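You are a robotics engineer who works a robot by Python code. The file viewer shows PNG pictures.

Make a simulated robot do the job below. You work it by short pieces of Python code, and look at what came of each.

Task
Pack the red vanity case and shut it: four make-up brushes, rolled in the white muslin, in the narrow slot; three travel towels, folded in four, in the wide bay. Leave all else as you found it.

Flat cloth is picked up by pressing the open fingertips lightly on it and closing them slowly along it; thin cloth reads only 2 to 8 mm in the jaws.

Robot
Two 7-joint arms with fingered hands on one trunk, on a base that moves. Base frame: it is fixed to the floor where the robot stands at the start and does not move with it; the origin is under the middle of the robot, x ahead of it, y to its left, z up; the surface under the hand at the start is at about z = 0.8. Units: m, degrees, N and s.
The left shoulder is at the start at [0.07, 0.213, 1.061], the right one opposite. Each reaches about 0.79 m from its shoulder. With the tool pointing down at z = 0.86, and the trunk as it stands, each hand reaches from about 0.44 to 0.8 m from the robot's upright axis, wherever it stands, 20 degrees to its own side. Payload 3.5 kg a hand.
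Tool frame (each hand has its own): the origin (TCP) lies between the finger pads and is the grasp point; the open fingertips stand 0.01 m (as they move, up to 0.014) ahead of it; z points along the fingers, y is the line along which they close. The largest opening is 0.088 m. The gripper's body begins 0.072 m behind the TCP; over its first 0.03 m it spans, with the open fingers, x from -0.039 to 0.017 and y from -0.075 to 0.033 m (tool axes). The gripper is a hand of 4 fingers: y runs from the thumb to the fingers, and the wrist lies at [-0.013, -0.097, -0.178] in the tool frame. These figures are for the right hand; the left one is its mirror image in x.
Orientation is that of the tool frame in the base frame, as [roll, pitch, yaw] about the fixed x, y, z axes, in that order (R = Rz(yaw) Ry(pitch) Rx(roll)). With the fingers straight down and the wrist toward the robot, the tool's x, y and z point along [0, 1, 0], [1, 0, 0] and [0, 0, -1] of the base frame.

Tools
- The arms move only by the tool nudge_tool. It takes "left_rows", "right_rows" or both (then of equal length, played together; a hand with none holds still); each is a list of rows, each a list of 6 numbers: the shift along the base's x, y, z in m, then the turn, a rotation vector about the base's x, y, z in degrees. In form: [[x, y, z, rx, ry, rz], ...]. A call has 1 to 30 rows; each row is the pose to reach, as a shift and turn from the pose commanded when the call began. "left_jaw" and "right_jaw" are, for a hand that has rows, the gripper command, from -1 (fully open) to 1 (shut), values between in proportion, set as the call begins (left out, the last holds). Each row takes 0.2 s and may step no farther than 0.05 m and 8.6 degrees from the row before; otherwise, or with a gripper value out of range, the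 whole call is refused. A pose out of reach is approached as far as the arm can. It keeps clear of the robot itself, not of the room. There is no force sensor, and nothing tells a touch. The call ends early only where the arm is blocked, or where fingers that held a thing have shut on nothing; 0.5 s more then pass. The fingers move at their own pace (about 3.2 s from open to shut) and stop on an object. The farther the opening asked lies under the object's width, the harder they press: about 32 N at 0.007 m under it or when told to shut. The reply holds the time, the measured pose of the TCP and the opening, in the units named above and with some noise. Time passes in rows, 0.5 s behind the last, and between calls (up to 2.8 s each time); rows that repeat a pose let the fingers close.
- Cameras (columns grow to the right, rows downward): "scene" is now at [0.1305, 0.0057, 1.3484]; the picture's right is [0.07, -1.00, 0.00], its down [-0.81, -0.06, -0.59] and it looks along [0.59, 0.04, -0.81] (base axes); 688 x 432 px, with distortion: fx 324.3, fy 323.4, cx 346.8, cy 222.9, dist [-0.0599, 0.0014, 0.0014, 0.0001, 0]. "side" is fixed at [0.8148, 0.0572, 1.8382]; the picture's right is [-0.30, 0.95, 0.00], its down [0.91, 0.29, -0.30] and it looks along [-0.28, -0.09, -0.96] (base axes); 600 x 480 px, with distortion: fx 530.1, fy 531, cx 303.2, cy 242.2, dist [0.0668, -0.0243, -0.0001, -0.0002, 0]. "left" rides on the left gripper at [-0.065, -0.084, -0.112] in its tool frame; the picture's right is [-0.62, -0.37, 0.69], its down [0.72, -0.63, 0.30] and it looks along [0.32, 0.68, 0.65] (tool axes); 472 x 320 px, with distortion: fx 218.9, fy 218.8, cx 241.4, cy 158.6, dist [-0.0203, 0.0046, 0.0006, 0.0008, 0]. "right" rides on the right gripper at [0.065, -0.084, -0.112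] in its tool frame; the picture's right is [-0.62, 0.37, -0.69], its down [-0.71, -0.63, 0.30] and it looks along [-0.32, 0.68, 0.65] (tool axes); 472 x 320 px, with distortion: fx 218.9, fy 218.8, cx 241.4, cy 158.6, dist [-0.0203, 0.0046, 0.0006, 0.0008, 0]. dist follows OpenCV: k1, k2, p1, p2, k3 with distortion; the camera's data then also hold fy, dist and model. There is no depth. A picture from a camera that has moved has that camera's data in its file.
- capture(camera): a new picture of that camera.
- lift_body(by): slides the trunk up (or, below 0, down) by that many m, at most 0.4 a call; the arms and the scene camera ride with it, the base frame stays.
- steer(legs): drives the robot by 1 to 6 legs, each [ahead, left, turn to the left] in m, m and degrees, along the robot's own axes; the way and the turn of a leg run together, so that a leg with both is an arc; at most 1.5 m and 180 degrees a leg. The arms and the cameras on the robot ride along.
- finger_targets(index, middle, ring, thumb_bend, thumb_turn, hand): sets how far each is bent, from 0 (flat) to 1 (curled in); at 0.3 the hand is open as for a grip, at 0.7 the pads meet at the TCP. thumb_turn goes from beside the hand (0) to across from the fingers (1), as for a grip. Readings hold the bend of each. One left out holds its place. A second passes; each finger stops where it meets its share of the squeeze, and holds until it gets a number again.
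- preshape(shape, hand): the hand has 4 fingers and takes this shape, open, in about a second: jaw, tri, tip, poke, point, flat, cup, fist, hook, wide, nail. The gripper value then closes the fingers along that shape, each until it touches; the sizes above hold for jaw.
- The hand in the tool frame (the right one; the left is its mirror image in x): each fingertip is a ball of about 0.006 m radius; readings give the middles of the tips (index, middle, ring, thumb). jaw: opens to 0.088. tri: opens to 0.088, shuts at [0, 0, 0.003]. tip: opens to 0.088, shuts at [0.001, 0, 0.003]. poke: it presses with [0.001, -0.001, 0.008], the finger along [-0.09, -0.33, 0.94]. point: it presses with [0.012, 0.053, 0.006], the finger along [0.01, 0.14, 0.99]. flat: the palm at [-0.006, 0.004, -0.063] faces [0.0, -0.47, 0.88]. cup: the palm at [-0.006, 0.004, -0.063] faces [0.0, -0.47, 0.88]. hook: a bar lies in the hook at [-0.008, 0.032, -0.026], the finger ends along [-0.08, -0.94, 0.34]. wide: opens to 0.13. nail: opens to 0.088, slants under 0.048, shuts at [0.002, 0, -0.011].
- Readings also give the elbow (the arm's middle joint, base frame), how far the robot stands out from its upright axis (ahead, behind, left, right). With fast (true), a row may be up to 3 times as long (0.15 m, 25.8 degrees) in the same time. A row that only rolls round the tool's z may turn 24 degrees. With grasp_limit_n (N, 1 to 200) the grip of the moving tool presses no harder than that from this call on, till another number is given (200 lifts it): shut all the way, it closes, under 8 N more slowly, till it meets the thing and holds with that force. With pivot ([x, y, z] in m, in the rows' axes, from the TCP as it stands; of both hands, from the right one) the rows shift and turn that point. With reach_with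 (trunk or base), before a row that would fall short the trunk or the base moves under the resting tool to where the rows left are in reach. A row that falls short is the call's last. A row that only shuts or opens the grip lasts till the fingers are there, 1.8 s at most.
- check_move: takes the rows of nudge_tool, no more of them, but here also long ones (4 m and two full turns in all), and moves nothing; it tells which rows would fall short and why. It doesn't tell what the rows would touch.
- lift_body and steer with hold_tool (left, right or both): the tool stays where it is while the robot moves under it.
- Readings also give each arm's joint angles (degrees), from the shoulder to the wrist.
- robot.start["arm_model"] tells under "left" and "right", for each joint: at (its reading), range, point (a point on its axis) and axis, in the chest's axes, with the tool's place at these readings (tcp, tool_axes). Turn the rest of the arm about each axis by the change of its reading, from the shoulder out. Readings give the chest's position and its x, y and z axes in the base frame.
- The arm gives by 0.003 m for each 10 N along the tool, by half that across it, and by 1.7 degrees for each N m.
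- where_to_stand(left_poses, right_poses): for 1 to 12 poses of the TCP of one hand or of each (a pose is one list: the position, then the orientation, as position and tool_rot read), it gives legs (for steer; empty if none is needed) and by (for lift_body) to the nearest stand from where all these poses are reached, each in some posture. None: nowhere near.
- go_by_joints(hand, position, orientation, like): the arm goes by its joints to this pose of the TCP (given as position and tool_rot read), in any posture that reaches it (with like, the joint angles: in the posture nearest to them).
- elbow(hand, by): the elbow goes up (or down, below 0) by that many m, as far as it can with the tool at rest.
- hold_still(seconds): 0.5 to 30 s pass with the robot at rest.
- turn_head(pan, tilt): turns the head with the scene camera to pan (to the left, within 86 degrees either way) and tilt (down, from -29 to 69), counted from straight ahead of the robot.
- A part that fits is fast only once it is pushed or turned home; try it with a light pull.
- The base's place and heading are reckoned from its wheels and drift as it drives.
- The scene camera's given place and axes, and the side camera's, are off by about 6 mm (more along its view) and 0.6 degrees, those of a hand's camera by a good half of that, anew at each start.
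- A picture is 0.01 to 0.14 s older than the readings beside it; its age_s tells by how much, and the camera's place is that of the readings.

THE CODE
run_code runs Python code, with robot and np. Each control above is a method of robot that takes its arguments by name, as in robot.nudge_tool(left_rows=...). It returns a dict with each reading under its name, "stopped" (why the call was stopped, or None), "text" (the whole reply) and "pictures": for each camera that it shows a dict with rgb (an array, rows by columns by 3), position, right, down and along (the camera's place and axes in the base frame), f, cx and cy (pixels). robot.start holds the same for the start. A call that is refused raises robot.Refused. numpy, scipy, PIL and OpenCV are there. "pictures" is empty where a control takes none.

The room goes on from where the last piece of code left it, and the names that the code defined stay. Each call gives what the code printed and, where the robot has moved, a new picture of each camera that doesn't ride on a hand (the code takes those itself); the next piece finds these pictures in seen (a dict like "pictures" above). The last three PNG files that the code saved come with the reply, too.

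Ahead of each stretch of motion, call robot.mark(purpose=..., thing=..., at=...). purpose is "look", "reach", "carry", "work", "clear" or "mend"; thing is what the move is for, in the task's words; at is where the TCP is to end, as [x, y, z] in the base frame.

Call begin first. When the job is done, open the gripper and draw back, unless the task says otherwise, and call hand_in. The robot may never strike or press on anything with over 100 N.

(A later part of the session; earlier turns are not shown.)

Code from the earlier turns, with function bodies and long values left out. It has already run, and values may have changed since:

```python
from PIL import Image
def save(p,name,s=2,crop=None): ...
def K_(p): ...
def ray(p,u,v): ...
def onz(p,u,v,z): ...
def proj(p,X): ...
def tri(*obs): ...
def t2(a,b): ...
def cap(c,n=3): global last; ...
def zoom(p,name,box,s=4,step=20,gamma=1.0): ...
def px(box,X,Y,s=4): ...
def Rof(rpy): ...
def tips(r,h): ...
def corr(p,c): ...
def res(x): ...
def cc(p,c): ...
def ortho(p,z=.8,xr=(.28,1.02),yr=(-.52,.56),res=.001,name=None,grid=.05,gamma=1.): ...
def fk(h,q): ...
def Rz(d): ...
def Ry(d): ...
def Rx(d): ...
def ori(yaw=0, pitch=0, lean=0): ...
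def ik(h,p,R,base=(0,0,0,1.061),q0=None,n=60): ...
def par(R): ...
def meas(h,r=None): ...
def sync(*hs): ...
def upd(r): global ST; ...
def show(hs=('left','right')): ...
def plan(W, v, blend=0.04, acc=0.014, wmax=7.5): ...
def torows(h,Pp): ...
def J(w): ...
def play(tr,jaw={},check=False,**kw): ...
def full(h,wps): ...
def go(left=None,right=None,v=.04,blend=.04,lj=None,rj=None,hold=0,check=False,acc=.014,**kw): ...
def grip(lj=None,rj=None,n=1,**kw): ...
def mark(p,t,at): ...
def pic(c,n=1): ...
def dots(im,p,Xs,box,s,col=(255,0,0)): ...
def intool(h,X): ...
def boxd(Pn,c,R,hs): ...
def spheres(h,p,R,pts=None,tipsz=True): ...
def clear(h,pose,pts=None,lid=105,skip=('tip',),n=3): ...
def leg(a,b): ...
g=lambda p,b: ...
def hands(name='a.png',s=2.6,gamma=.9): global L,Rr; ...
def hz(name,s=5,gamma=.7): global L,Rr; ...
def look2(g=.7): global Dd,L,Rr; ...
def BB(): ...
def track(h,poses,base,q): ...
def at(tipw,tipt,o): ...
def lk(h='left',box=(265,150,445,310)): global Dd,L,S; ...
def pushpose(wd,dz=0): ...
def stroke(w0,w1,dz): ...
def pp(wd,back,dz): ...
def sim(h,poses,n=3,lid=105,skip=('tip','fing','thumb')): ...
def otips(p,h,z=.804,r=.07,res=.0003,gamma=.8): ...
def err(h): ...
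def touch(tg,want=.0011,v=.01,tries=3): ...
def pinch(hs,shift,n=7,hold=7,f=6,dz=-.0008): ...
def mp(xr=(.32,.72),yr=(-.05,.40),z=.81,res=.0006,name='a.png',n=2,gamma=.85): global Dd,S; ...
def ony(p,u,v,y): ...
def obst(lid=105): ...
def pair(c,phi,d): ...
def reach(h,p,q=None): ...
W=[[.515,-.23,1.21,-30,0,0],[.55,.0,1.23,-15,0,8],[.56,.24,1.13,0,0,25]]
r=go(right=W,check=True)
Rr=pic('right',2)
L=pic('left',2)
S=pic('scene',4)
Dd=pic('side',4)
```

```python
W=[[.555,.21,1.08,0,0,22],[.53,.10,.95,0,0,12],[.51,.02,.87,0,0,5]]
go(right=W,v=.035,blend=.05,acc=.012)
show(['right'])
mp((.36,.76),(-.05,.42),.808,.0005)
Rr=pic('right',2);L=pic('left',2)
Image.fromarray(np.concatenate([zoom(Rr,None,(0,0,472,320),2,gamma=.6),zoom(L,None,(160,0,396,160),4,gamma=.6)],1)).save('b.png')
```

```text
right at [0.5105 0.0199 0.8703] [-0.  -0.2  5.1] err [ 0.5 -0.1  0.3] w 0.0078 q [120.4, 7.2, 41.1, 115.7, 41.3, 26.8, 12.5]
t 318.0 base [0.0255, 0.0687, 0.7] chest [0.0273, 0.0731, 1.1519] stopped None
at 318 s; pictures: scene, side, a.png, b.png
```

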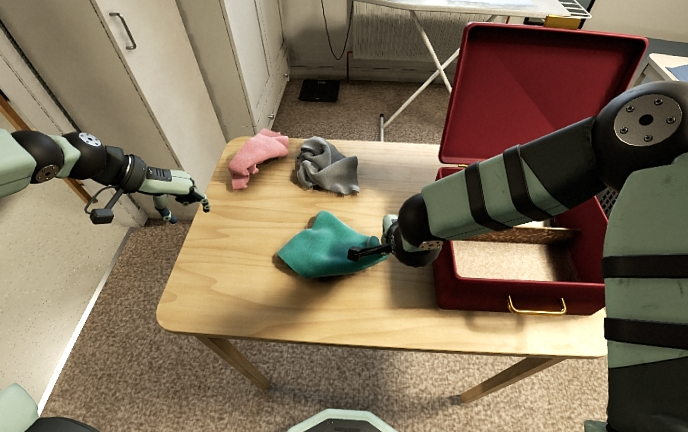

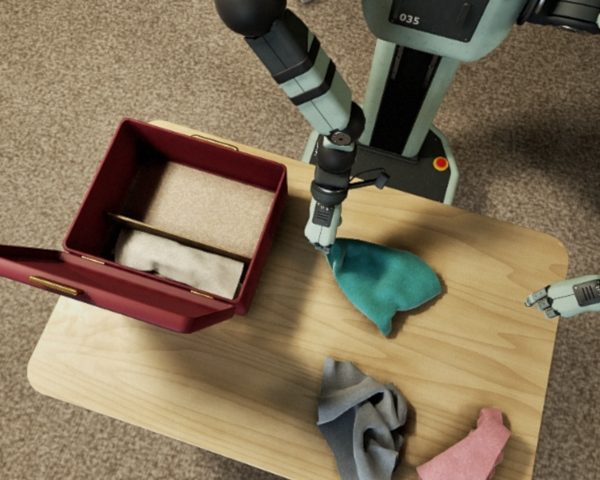

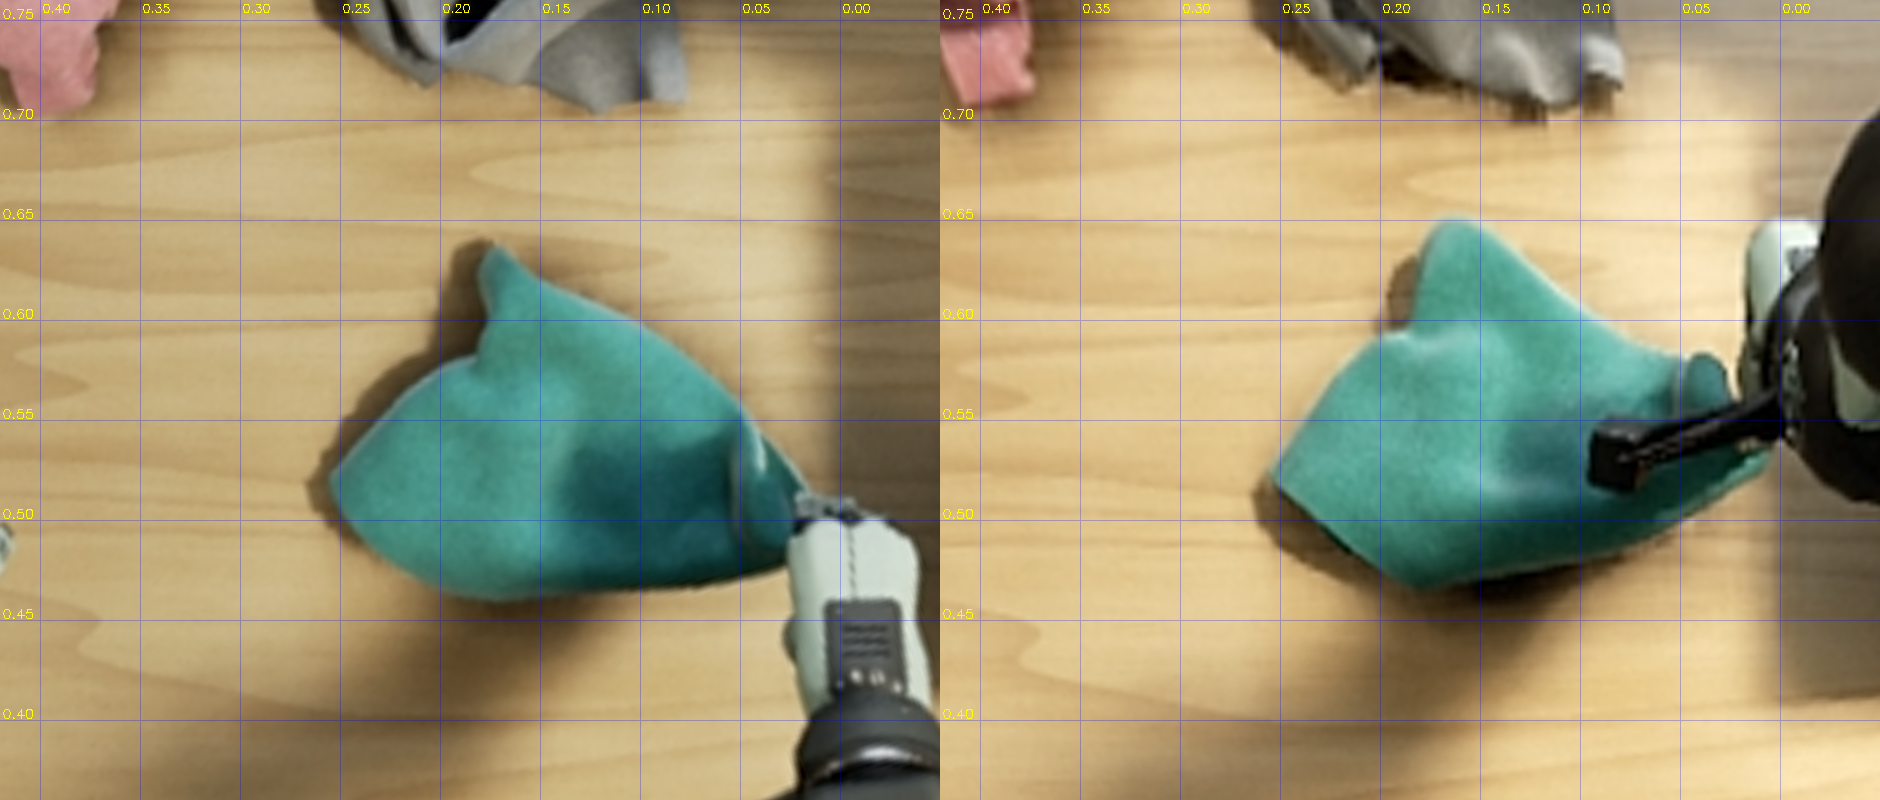

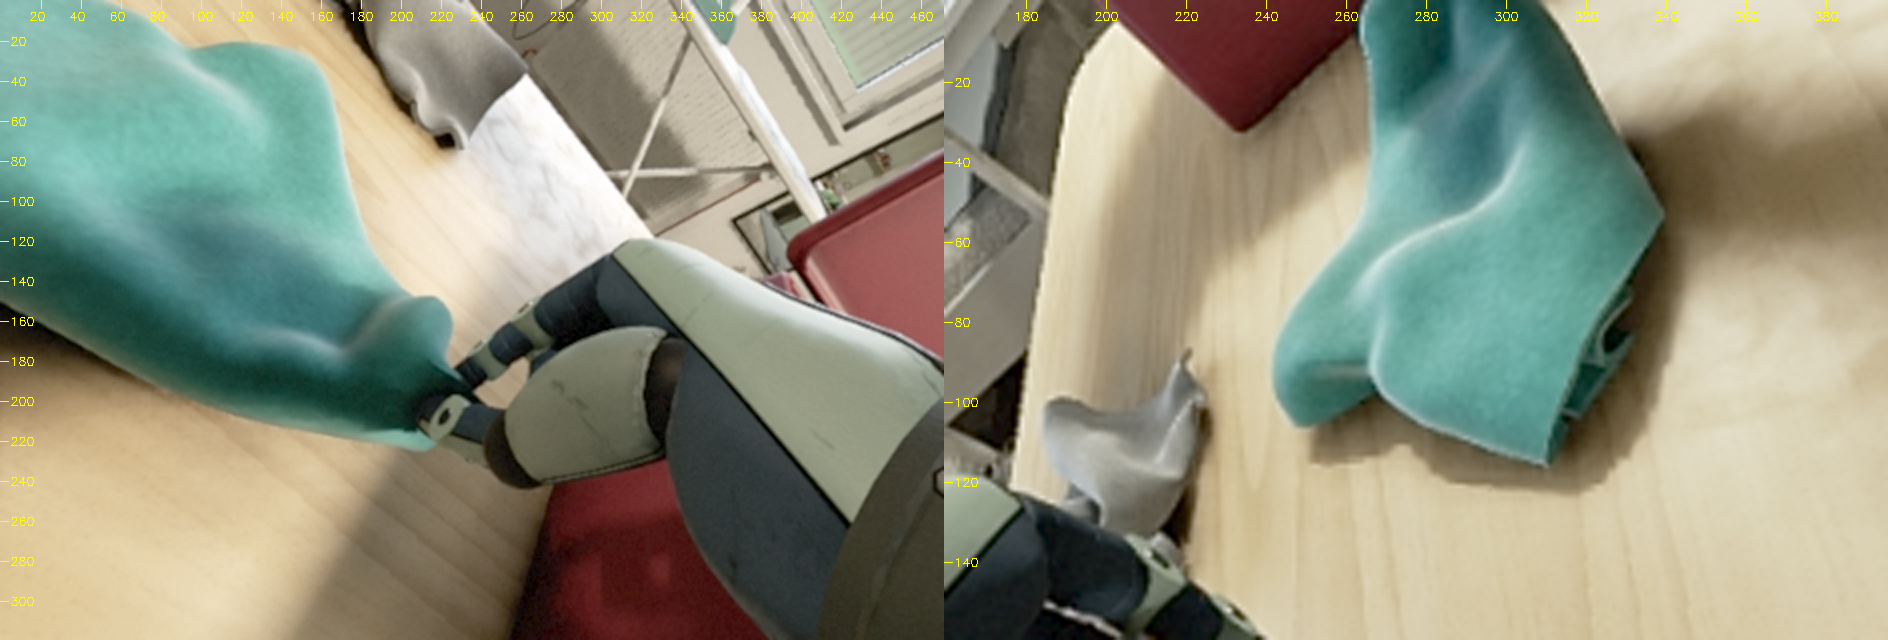

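```python
mark('mend','teal travel towel',[.612,.16,.816])
go(left=[[.59,.23,.92,-62,0,0],[.612,.165,.865,-62,0,0]],v=.045,blend=.04,lj=J(.045))
show(['left'])
L=pic('left',3)
Image.fromarray(np.concatenate([zoom(L,None,(150,60,430,300),3.5,gamma=.6),otips(L,'left',.815,.084,.0002,gamma=.6)[:840]],1)).save('a.png')
```

```text
left at [0.6108 0.1639 0.8646] [-62.1  -0.1  -0.3] err [-1.2 -1.1 -0.4] w 0.0442 q [109.7, 18.5, 32.1, 78.0, 1.2, -22.3, -72.6]
t 320.3 base [0.0255, 0.0687, 0.7] chest [0.0277, 0.0722, 1.152] stopped None
at 320 s; pictures: scene, side, a.png
```

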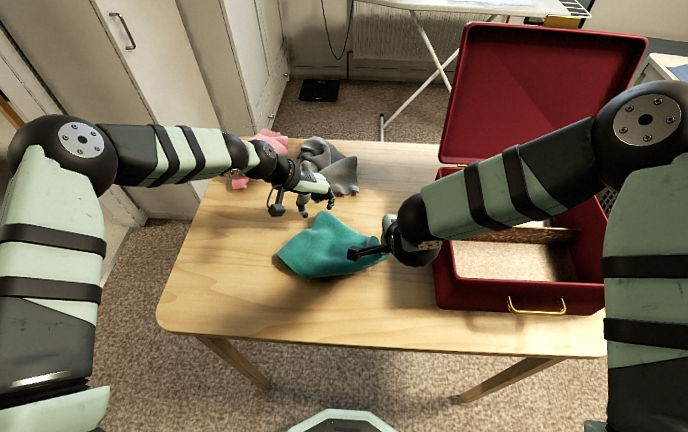

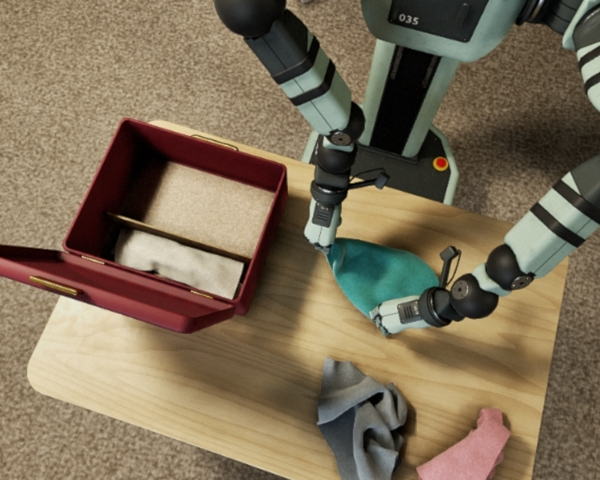

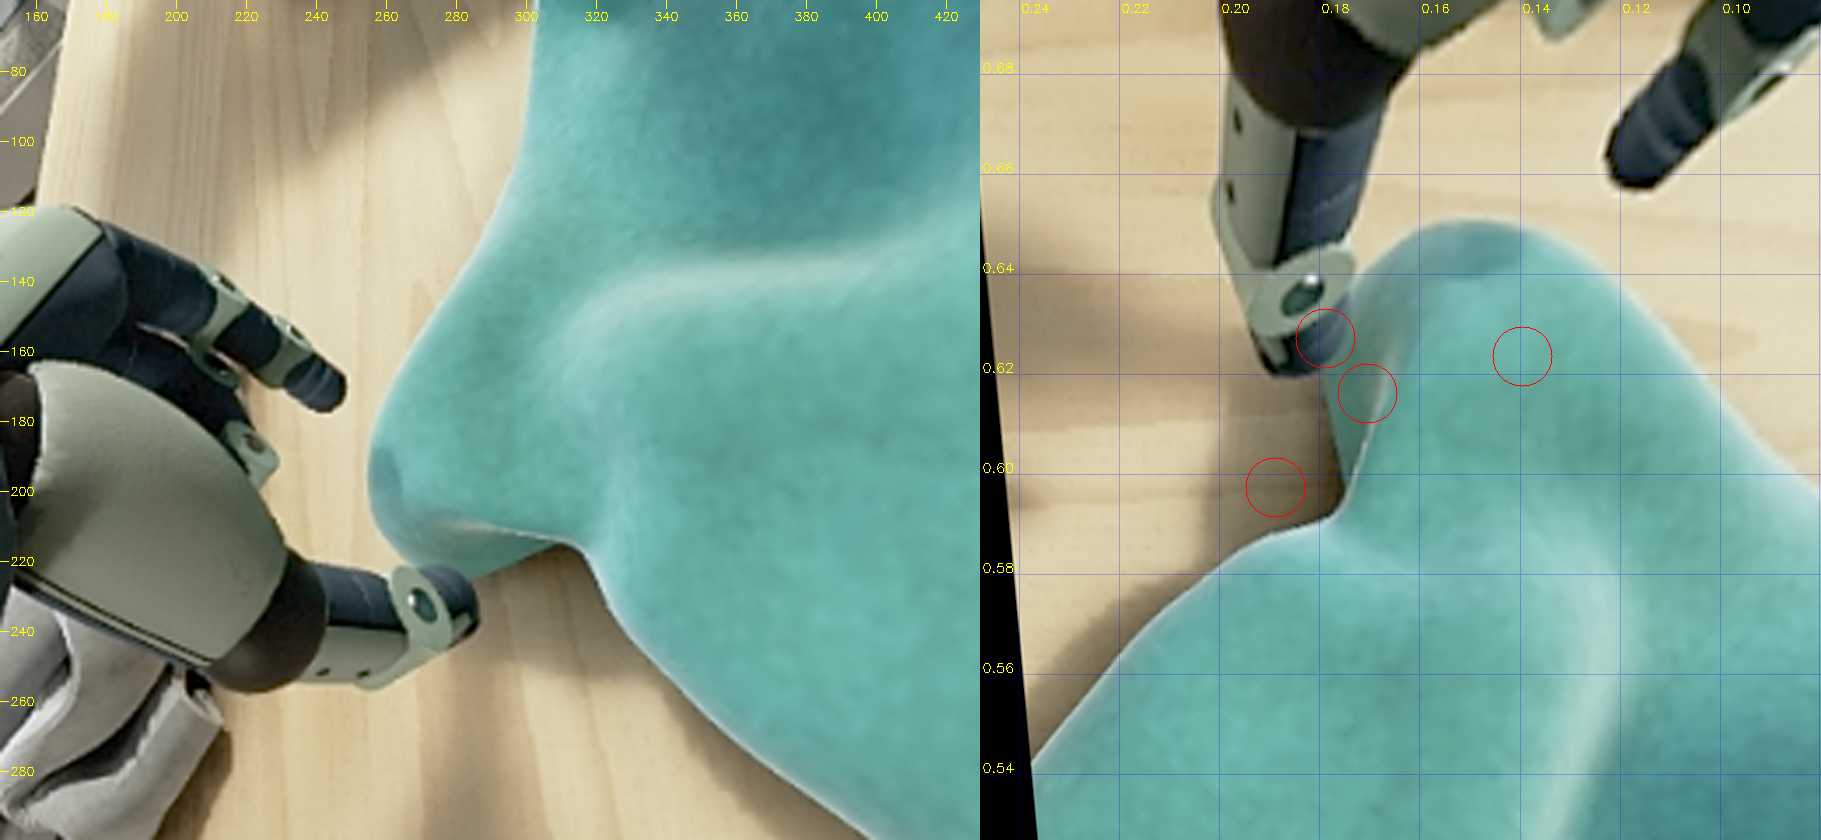

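```python
WL=[[.58,.28,.93,-45,0,-20],[.54,.32,.94,-15,0,-55],[.52,.32,.94,0,0,-80]]
WR=[[.515,.04,.93,0,0,8],[.54,.10,1.08,0,0,18],[.55,.14,1.21,0,0,25]]
sim('left',WL)
r=go(left=WL,right=WR,check=True)
if 'every row' in r['text']:
    mark('mend','teal travel towel',[.52,.32,.94])
    go(left=WL,right=WR,v=.045,blend=.06,acc=.012,lj=J(.06))
show(['left','right'])
S=pic('scene',3);Dd=pic('side',3);L=pic('left',3)
Image.fromarray(np.concatenate([zoom(S,None,(240,60,380,240),5,step=10,gamma=.55),zoom(Dd,None,(360,200,510,350),6,step=10,gamma=.6)],1)).save('a.png')
zoom(L,'b.png',(0,0,472,320),3,gamma=.6);
```

```text
left [0.58, 0.28, 0.93, -45.0, 0.0, -20.0] e 0.0 [117, 39, 31, 80, 4, -40, -61] elb [0.31 0.46 1.24] (0.115, 'table', 'palm')
left [0.54, 0.32, 0.94, -15.0, 0.0, -55.0] e 0.0 [107, 65, 43, 89, -2, -39, -35] elb [0.23 0.54 1.18] (0.14, 'table', 'palm')
left [0.52, 0.32, 0.94, 0.0, 0.0, -80.0] e 0.0 [84, 73, 53, 94, -30, -32, -16] elb [0.2  0.56 1.12] (0.104, 'table', 'flange')
18 rows; every row is in reach
left fingertips at the last pose, as now bent (base frame): [[0.548, 0.317, 0.939], [0.517, 0.36, 0.94], [0.514, 0.369, 0.927], [0.491, 0.318, 0.939]]
right fingertips at the last pose, as now bent (base frame): [[0.559, 0.142, 1.207], [0.548, 0.113, 1.251], [0.546, 0.097, 1.251], [0.541, 0.142, 1.209]]
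left at [0.5197 0.3199 0.9395] [ -0.2  -0.3 -80.2] err [-0.3 -0.1 -0.5] w 0.058 q [86.0, 73.0, 51.1, 95.0, -30.8, -31.5, -16.5]
right at [0.55   0.1397 1.2096] [ 0.1  0.  25. ] err [ 0.  -0.3 -0.4] w 0.0078 q [148.0, 8.2, 61.6, 86.5, 44.7, -22.1, 11.4]
t 324.8 base [0.0255, 0.0687, 0.7] chest [0.0269, 0.0737, 1.1508] stopped None
at 327 s; pictures: scene, side, a.png, b.png
```

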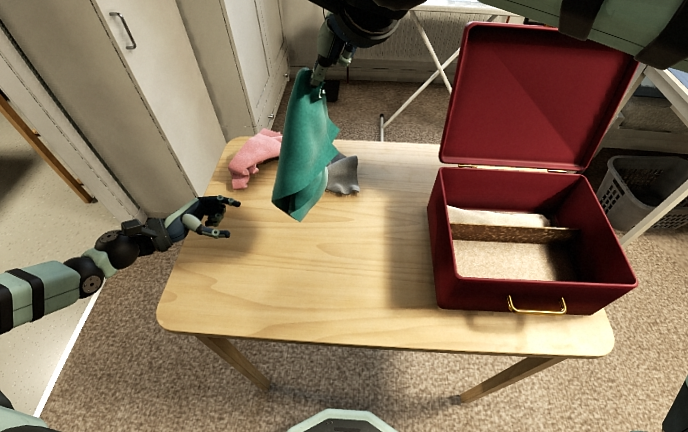

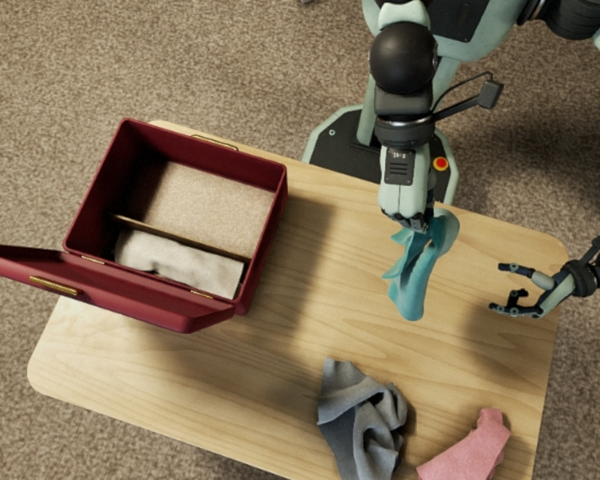

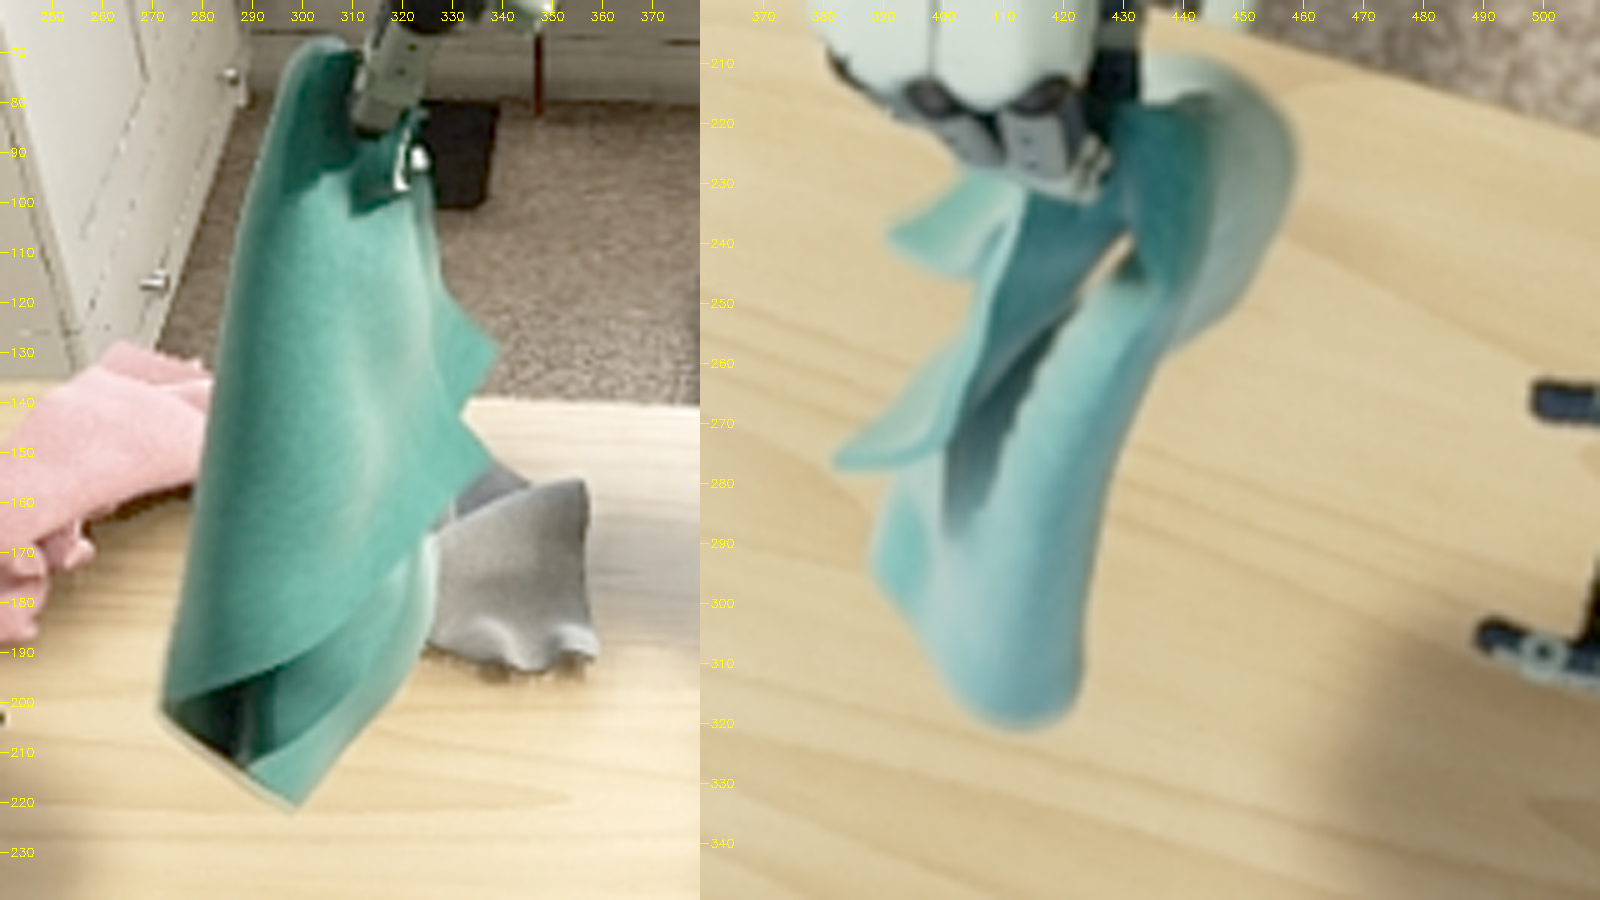

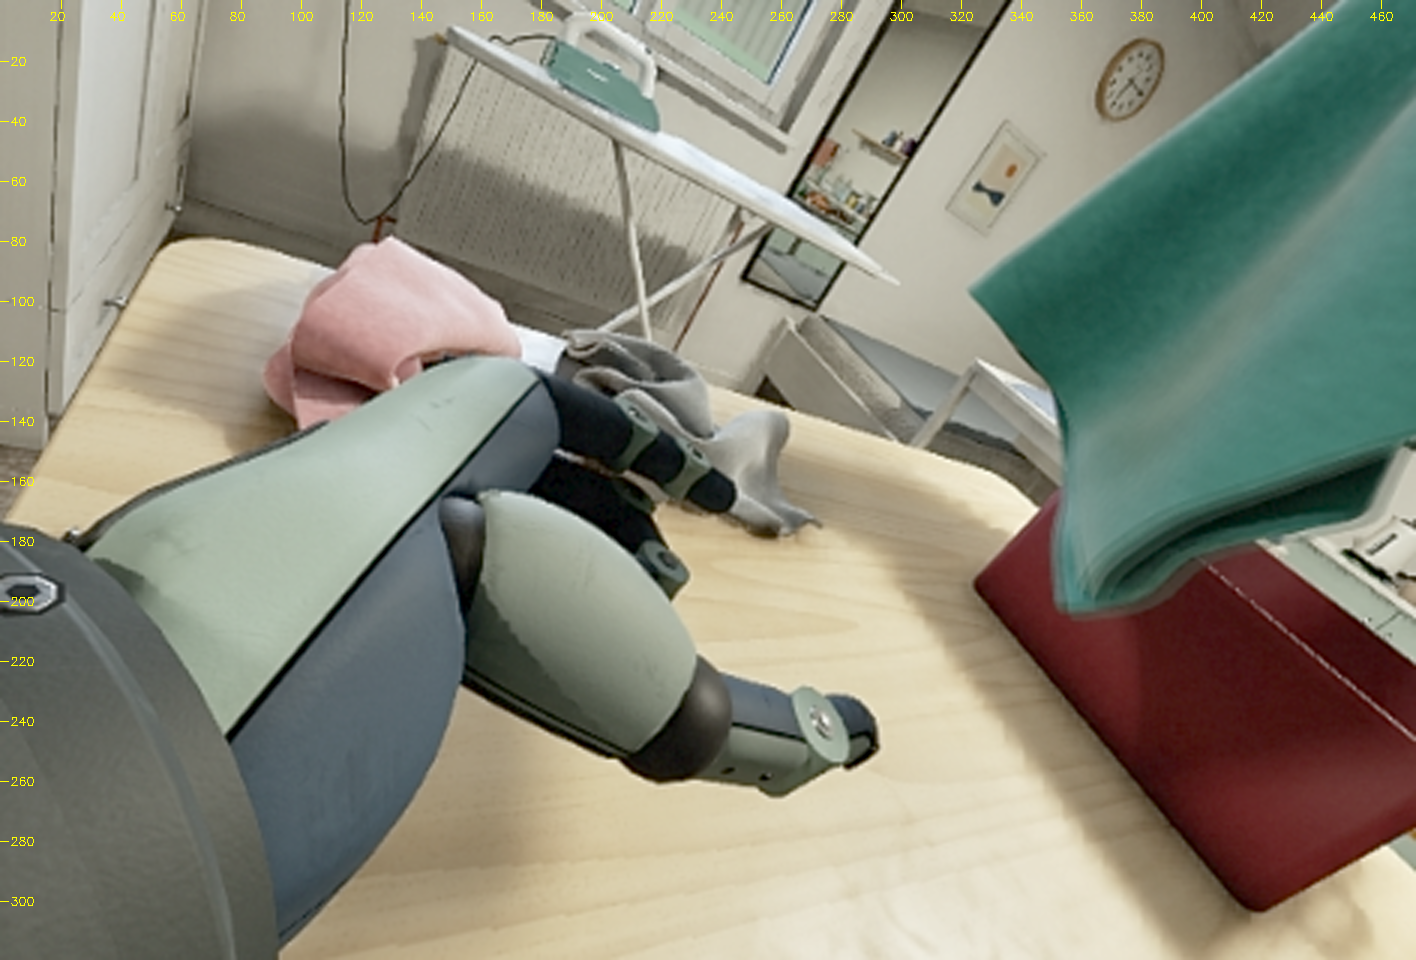

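```python
S=pic('scene',3);Dd=pic('side',3);L=pic('left',3);Rr=pic('right',2)
Image.fromarray(np.concatenate([zoom(S,None,(255,110,355,230),7.5,step=10,gamma=.55),zoom(Dd,None,(360,200,510,350),6,step=10,gamma=.6)],1)).save('a.png')
zoom(L,'b.png',(300,60,472,230),6,step=10,gamma=.5);zoom(Rr,'c.png',(0,0,472,320),2.5,gamma=.6)
for a,b in [((339,130),(390,239)),((338,152),(381,277)),((339,130),(381,277)),((338,152),(390,239))]: print(a,b,tri((S,*a),(Dd,*b)))
print(tri((S,298,222),(L,355,203)),tri((S,272,201),(L,355,203)),tri((S,272,201),(L,390,165)),tri((Dd,414,319),(L,323,97)))
```

```text
(339, 130) (390, 239) (array([0.5583, 0.1108, 1.124 ]), [0.0005, 0.0005])
(338, 152) (381, 277) (array([0.5942, 0.1178, 1.0482]), [0.0005, 0.0005])
(339, 130) (381, 277) (array([0.605 , 0.1155, 1.0877]), [0.0002, 0.0002])
(338, 152) (390, 239) (array([0.5464, 0.1126, 1.0905]), [0.0001, 0.0001])
(array([0.5125, 0.1882, 0.9449]), [0.0008, 0.0008]) (array([0.5129, 0.2326, 0.9716]), [0.019, 0.019]) (array([0.5068, 0.2253, 1.0018]), [0.0047, 0.0047]) (array([0.6324, 0.1872, 1.0094]), [0.0002, 0.0002])
at 329 s; pictures: a.png, b.png, c.png
```

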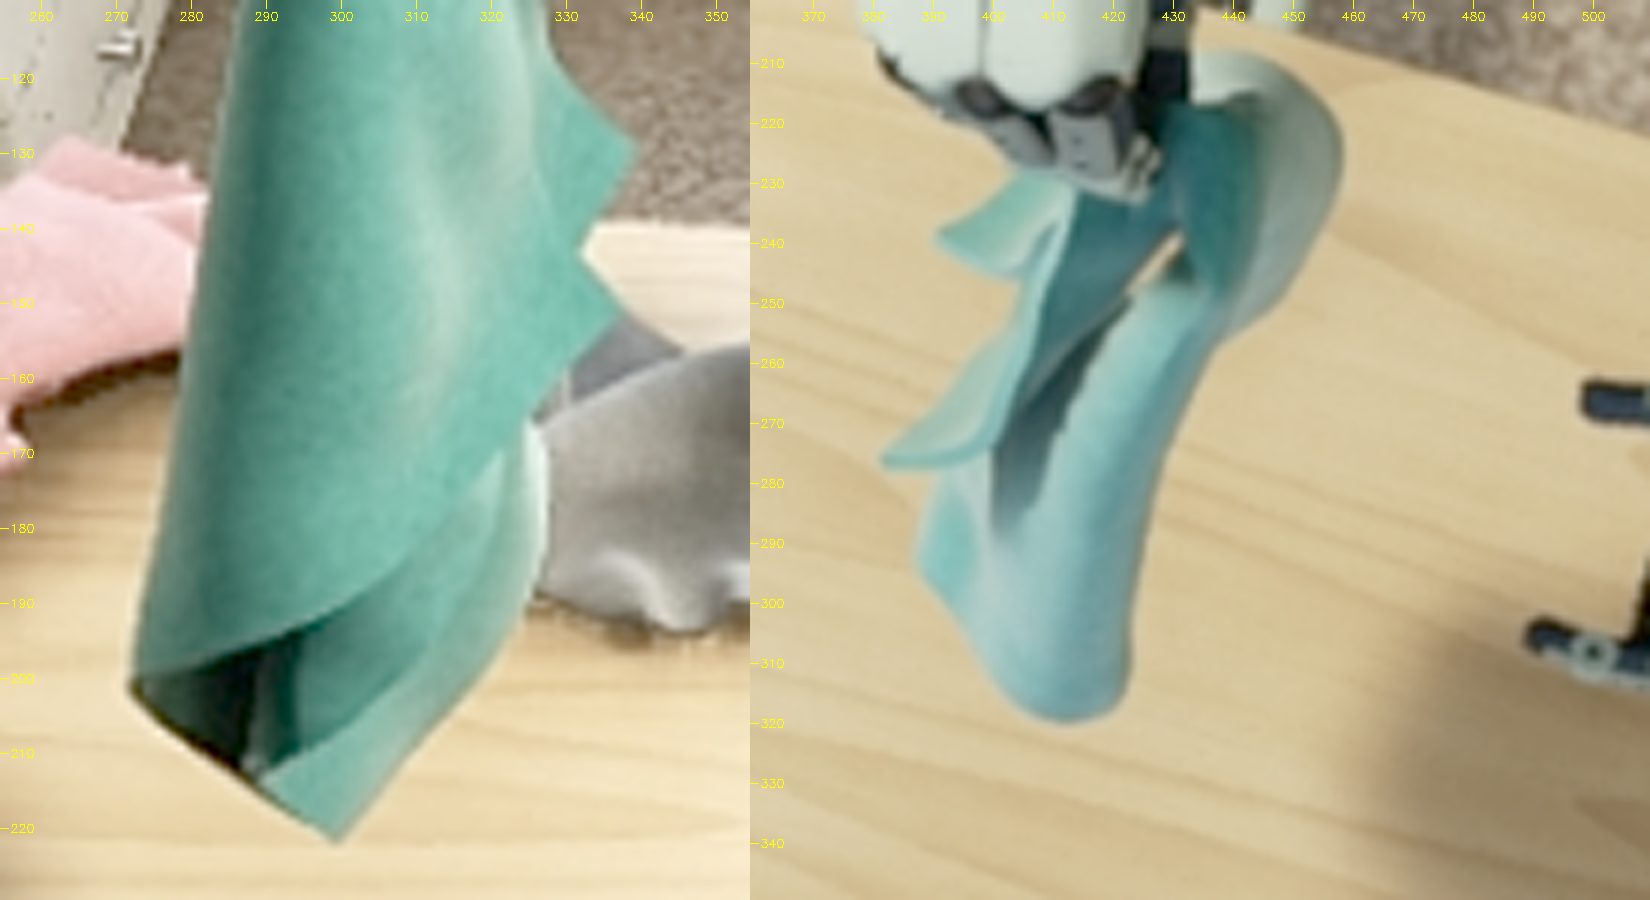

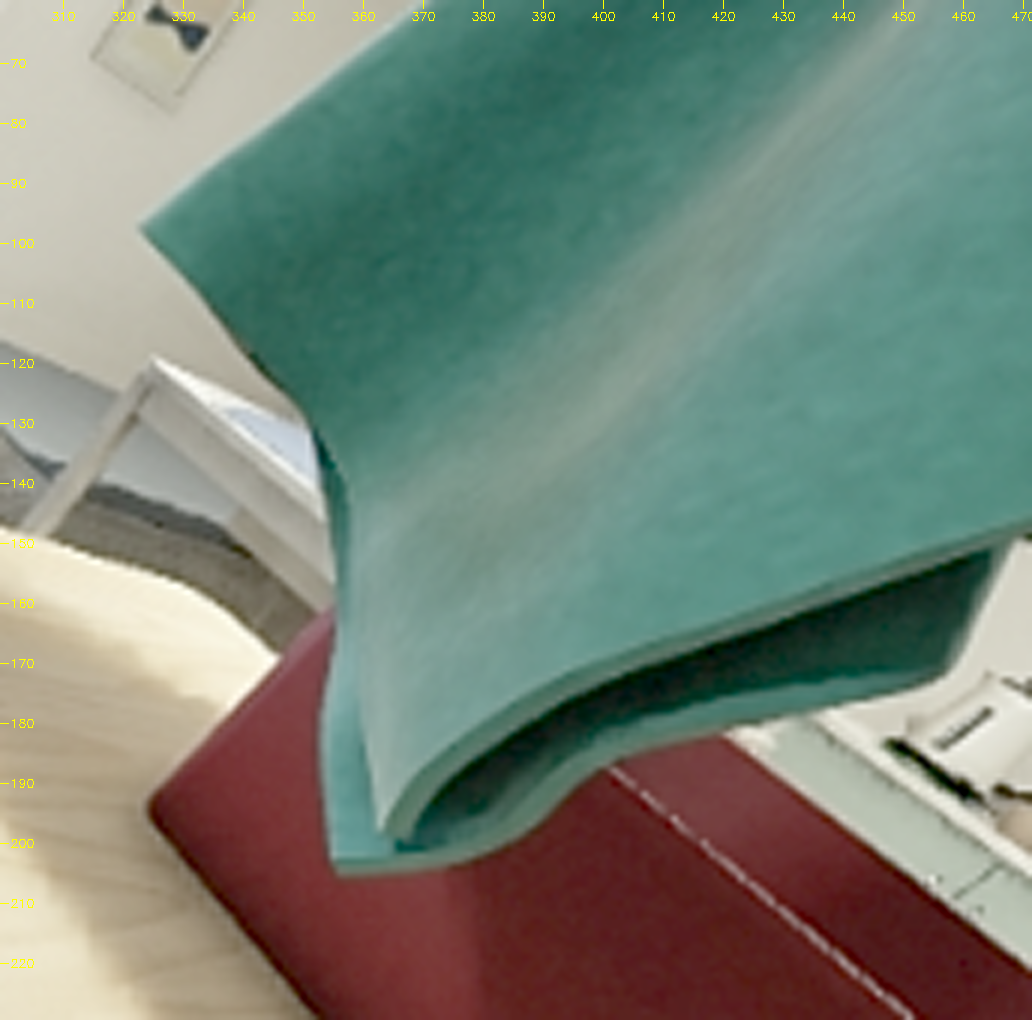

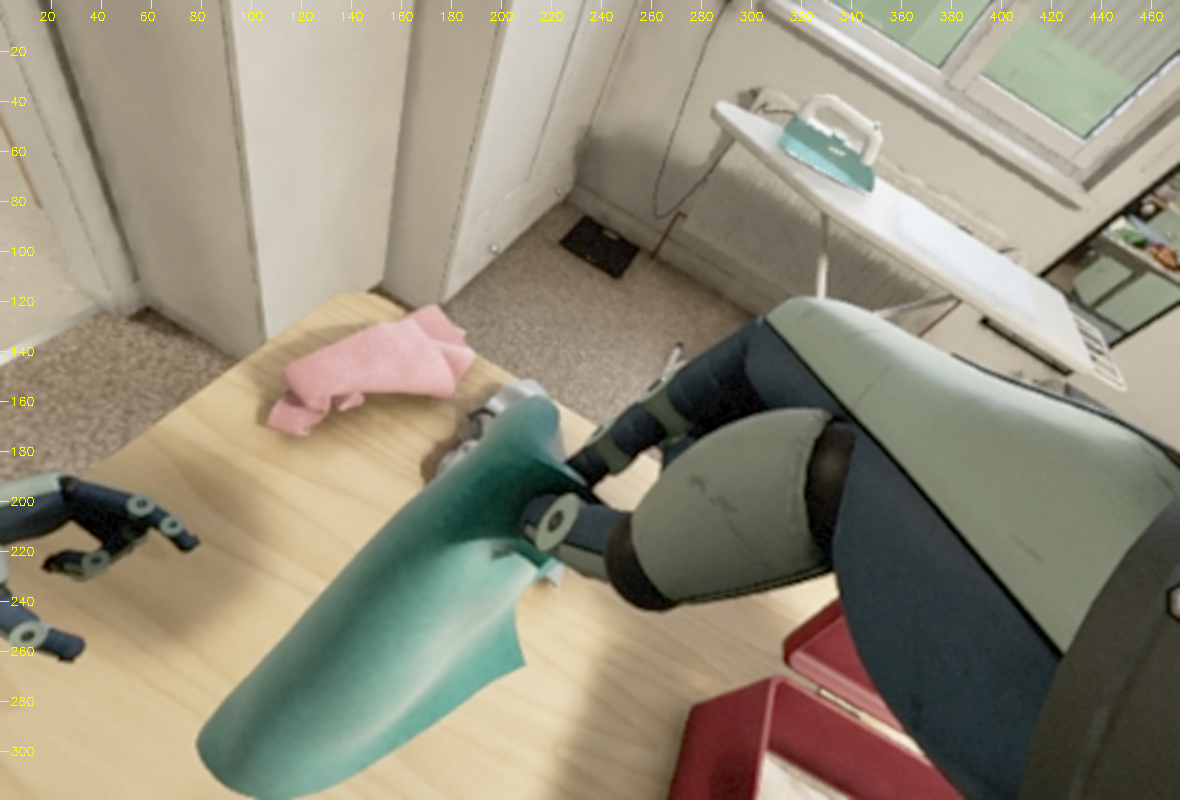

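```python
for hd,ln in [(130,10),(140,10),(150,0)]:
    W=[[.52,.11,1.20,60,0,20],[.46,.08,1.19,hd,0,ln]]
    sim('right',W);go(right=W,check=True)
reach('left',[.49,.14,1.07,-30,0,-80]);reach('left',[.49,.14,1.07,-50,0,-80]);
```

```text
right [0.52, 0.11, 1.2, 60.0, 0.0, 20.0] e 0.0001 [138, 14, 56, 74, 19, -57, -38] elb [ 0.3  -0.19  1.36] (0.229, 'lid', 'flange')
right [0.46, 0.08, 1.19, 130.0, 0.0, 10.0] e 0.0 [133, 6, 52, 62, -7, -97, -77] elb [ 0.33 -0.15  1.34] (0.226, 'lid', 'wrist')
22 rows; every row is in reach
right fingertips at the last pose, as now bent (base frame): [[0.453, 0.086, 1.187], [0.473, 0.088, 1.237], [0.486, 0.096, 1.24], [0.464, 0.071, 1.188]]
right [0.52, 0.11, 1.2, 60.0, 0.0, 20.0] e 0.0001 [138, 14, 56, 74, 19, -57, -38] elb [ 0.3  -0.19  1.36] (0.229, 'lid', 'flange')
right [0.46, 0.08, 1.19, 140.0, 0.0, 10.0] e 0.0001 [130, 3, 53, 56, -11, -104, -80] elb [ 0.33 -0.13  1.33] (0.223, 'lid', 'wrist')
24 rows; right hand would fall short: row 20, 21, 22, 23, 24 (row 20: the arm would meet the robot's body; short by 0.005 m and 6.0 degrees; another posture of the arm reaches the last pose; with reach_with the robot looks for a place from which the rows are in reach)
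right fingertips at the last pose, as now bent (base frame): [[0.452, 0.084, 1.187], [0.471, 0.09, 1.237], [0.482, 0.1, 1.24], [0.465, 0.072, 1.188]]
right [0.52, 0.11, 1.2, 60.0, 0.0, 20.0] e 0.0001 [138, 14, 56, 74, 19, -57, -38] elb [ 0.3  -0.19  1.36] (0.229, 'lid', 'flange')
right [0.46, 0.08, 1.19, 150.0, 0.0, 0.0] e 0.0001 [132, 5, 52, 61, -17, -101, -89] elb [ 0.33 -0.15  1.34] (0.23, 'lid', 'wrist')
26 rows; every row is in reach
right fingertips at the last pose, as now bent (base frame): [[0.452, 0.083, 1.187], [0.465, 0.085, 1.239], [0.474, 0.096, 1.245], [0.467, 0.073, 1.188]]
left [0.49, 0.14, 1.07, -30.0, 0.0, -80.0] e 0.0 [103, 56, 58, 103, -14, -38, -9] [(0.234, 'table', 'flange'), (0.257, 'lwall', 'fing')]
left [0.49, 0.14, 1.07, -50.0, 0.0, -80.0] e 0.0 [97, 44, 64, 83, -18, -64, -5] [(0.234, 'table', 'flange'), (0.245, 'lwall', 'fing')]
at 329 s; pictures: scene, side
```

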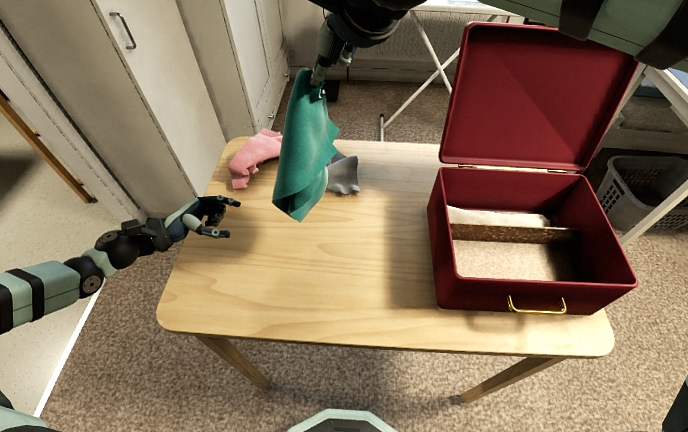

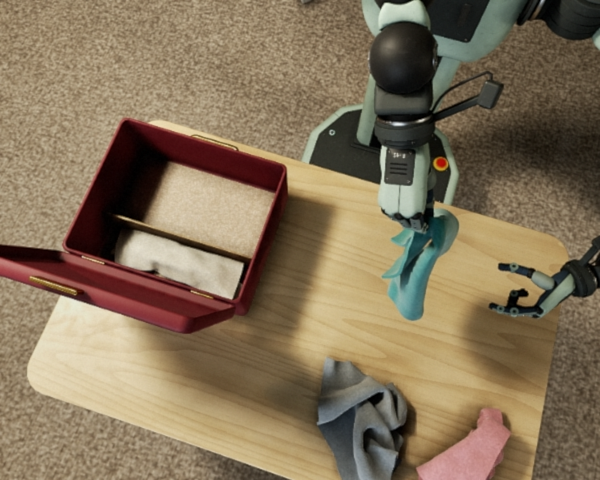

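```python
WR=[[.52,.11,1.19,60,0,18],[.46,.08,1.17,150,0,0]]
WL=[[.51,.31,.98,-8,0,-80],[.48,.27,1.04,-20,0,-80]]
r=go(left=WL,right=WR,check=True)
if 'every row' in r['text']: go(left=WL,right=WR,v=.045,blend=.06,acc=.012,lj=J(.04))
show(['left','right'])
```

```text
26 rows; every row is in reach
left fingertips at the last pose, as now bent (base frame): [[0.512, 0.255, 1.039], [0.49, 0.309, 1.04], [0.491, 0.318, 1.027], [0.445, 0.281, 1.039]]
right fingertips at the last pose, as now bent (base frame): [[0.452, 0.083, 1.167], [0.465, 0.085, 1.219], [0.474, 0.096, 1.225], [0.467, 0.073, 1.168]]
left at [0.4798 0.2699 1.0395] [-19.9  -0.4 -80.1] err [-0.2 -0.1 -0.5] w 0.0398 q [103.4, 75.8, 55.6, 103.6, -8.8, -45.6, -17.0]
right at [0.4601 0.0793 1.1696] [ 1.502e+02  0.000e+00 -1.000e-01] err [ 0.1 -0.7 -0.4] w 0.0078 q [135.1, 5.8, 49.3, 66.4, -6.5, -96.9, -102.0]
t 334.2 base [0.0255, 0.0687, 0.7] chest [0.0273, 0.0736, 1.1511] stopped None
at 334 s; pictures: scene, side
```

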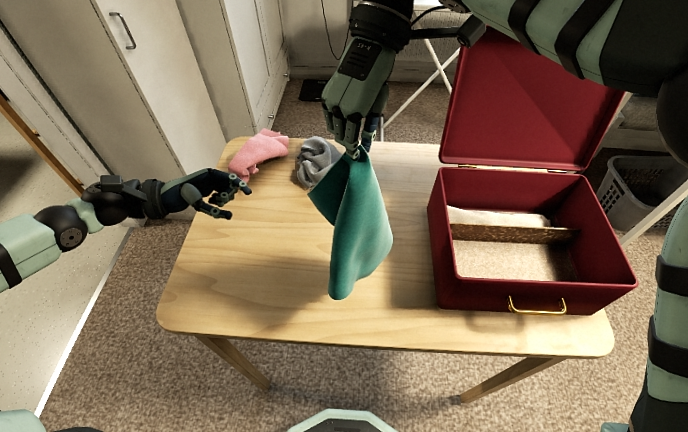

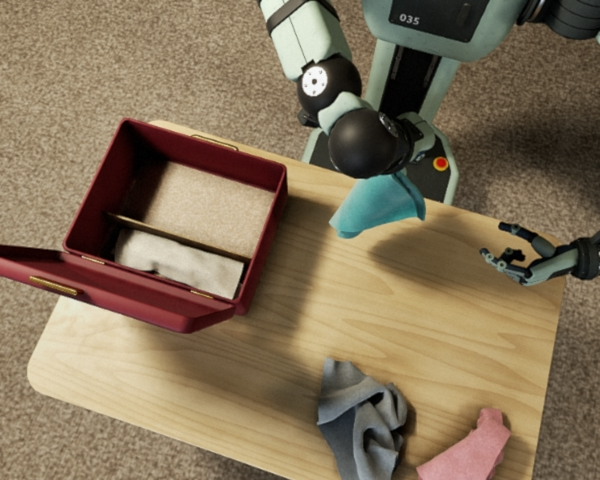

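```python
S=pic('scene',3);Dd=pic('side',3);L=pic('left',3)
Image.fromarray(np.concatenate([zoom(S,None,(270,140,420,290),6,step=10,gamma=.55),zoom(Dd,None,(330,130,480,280),6,step=10,gamma=.6)],1)).save('a.png')
zoom(L,'b.png',(172,0,472,320),3.5,step=10,gamma=.55);
```

```text
at 336 s; pictures: a.png, b.png
```

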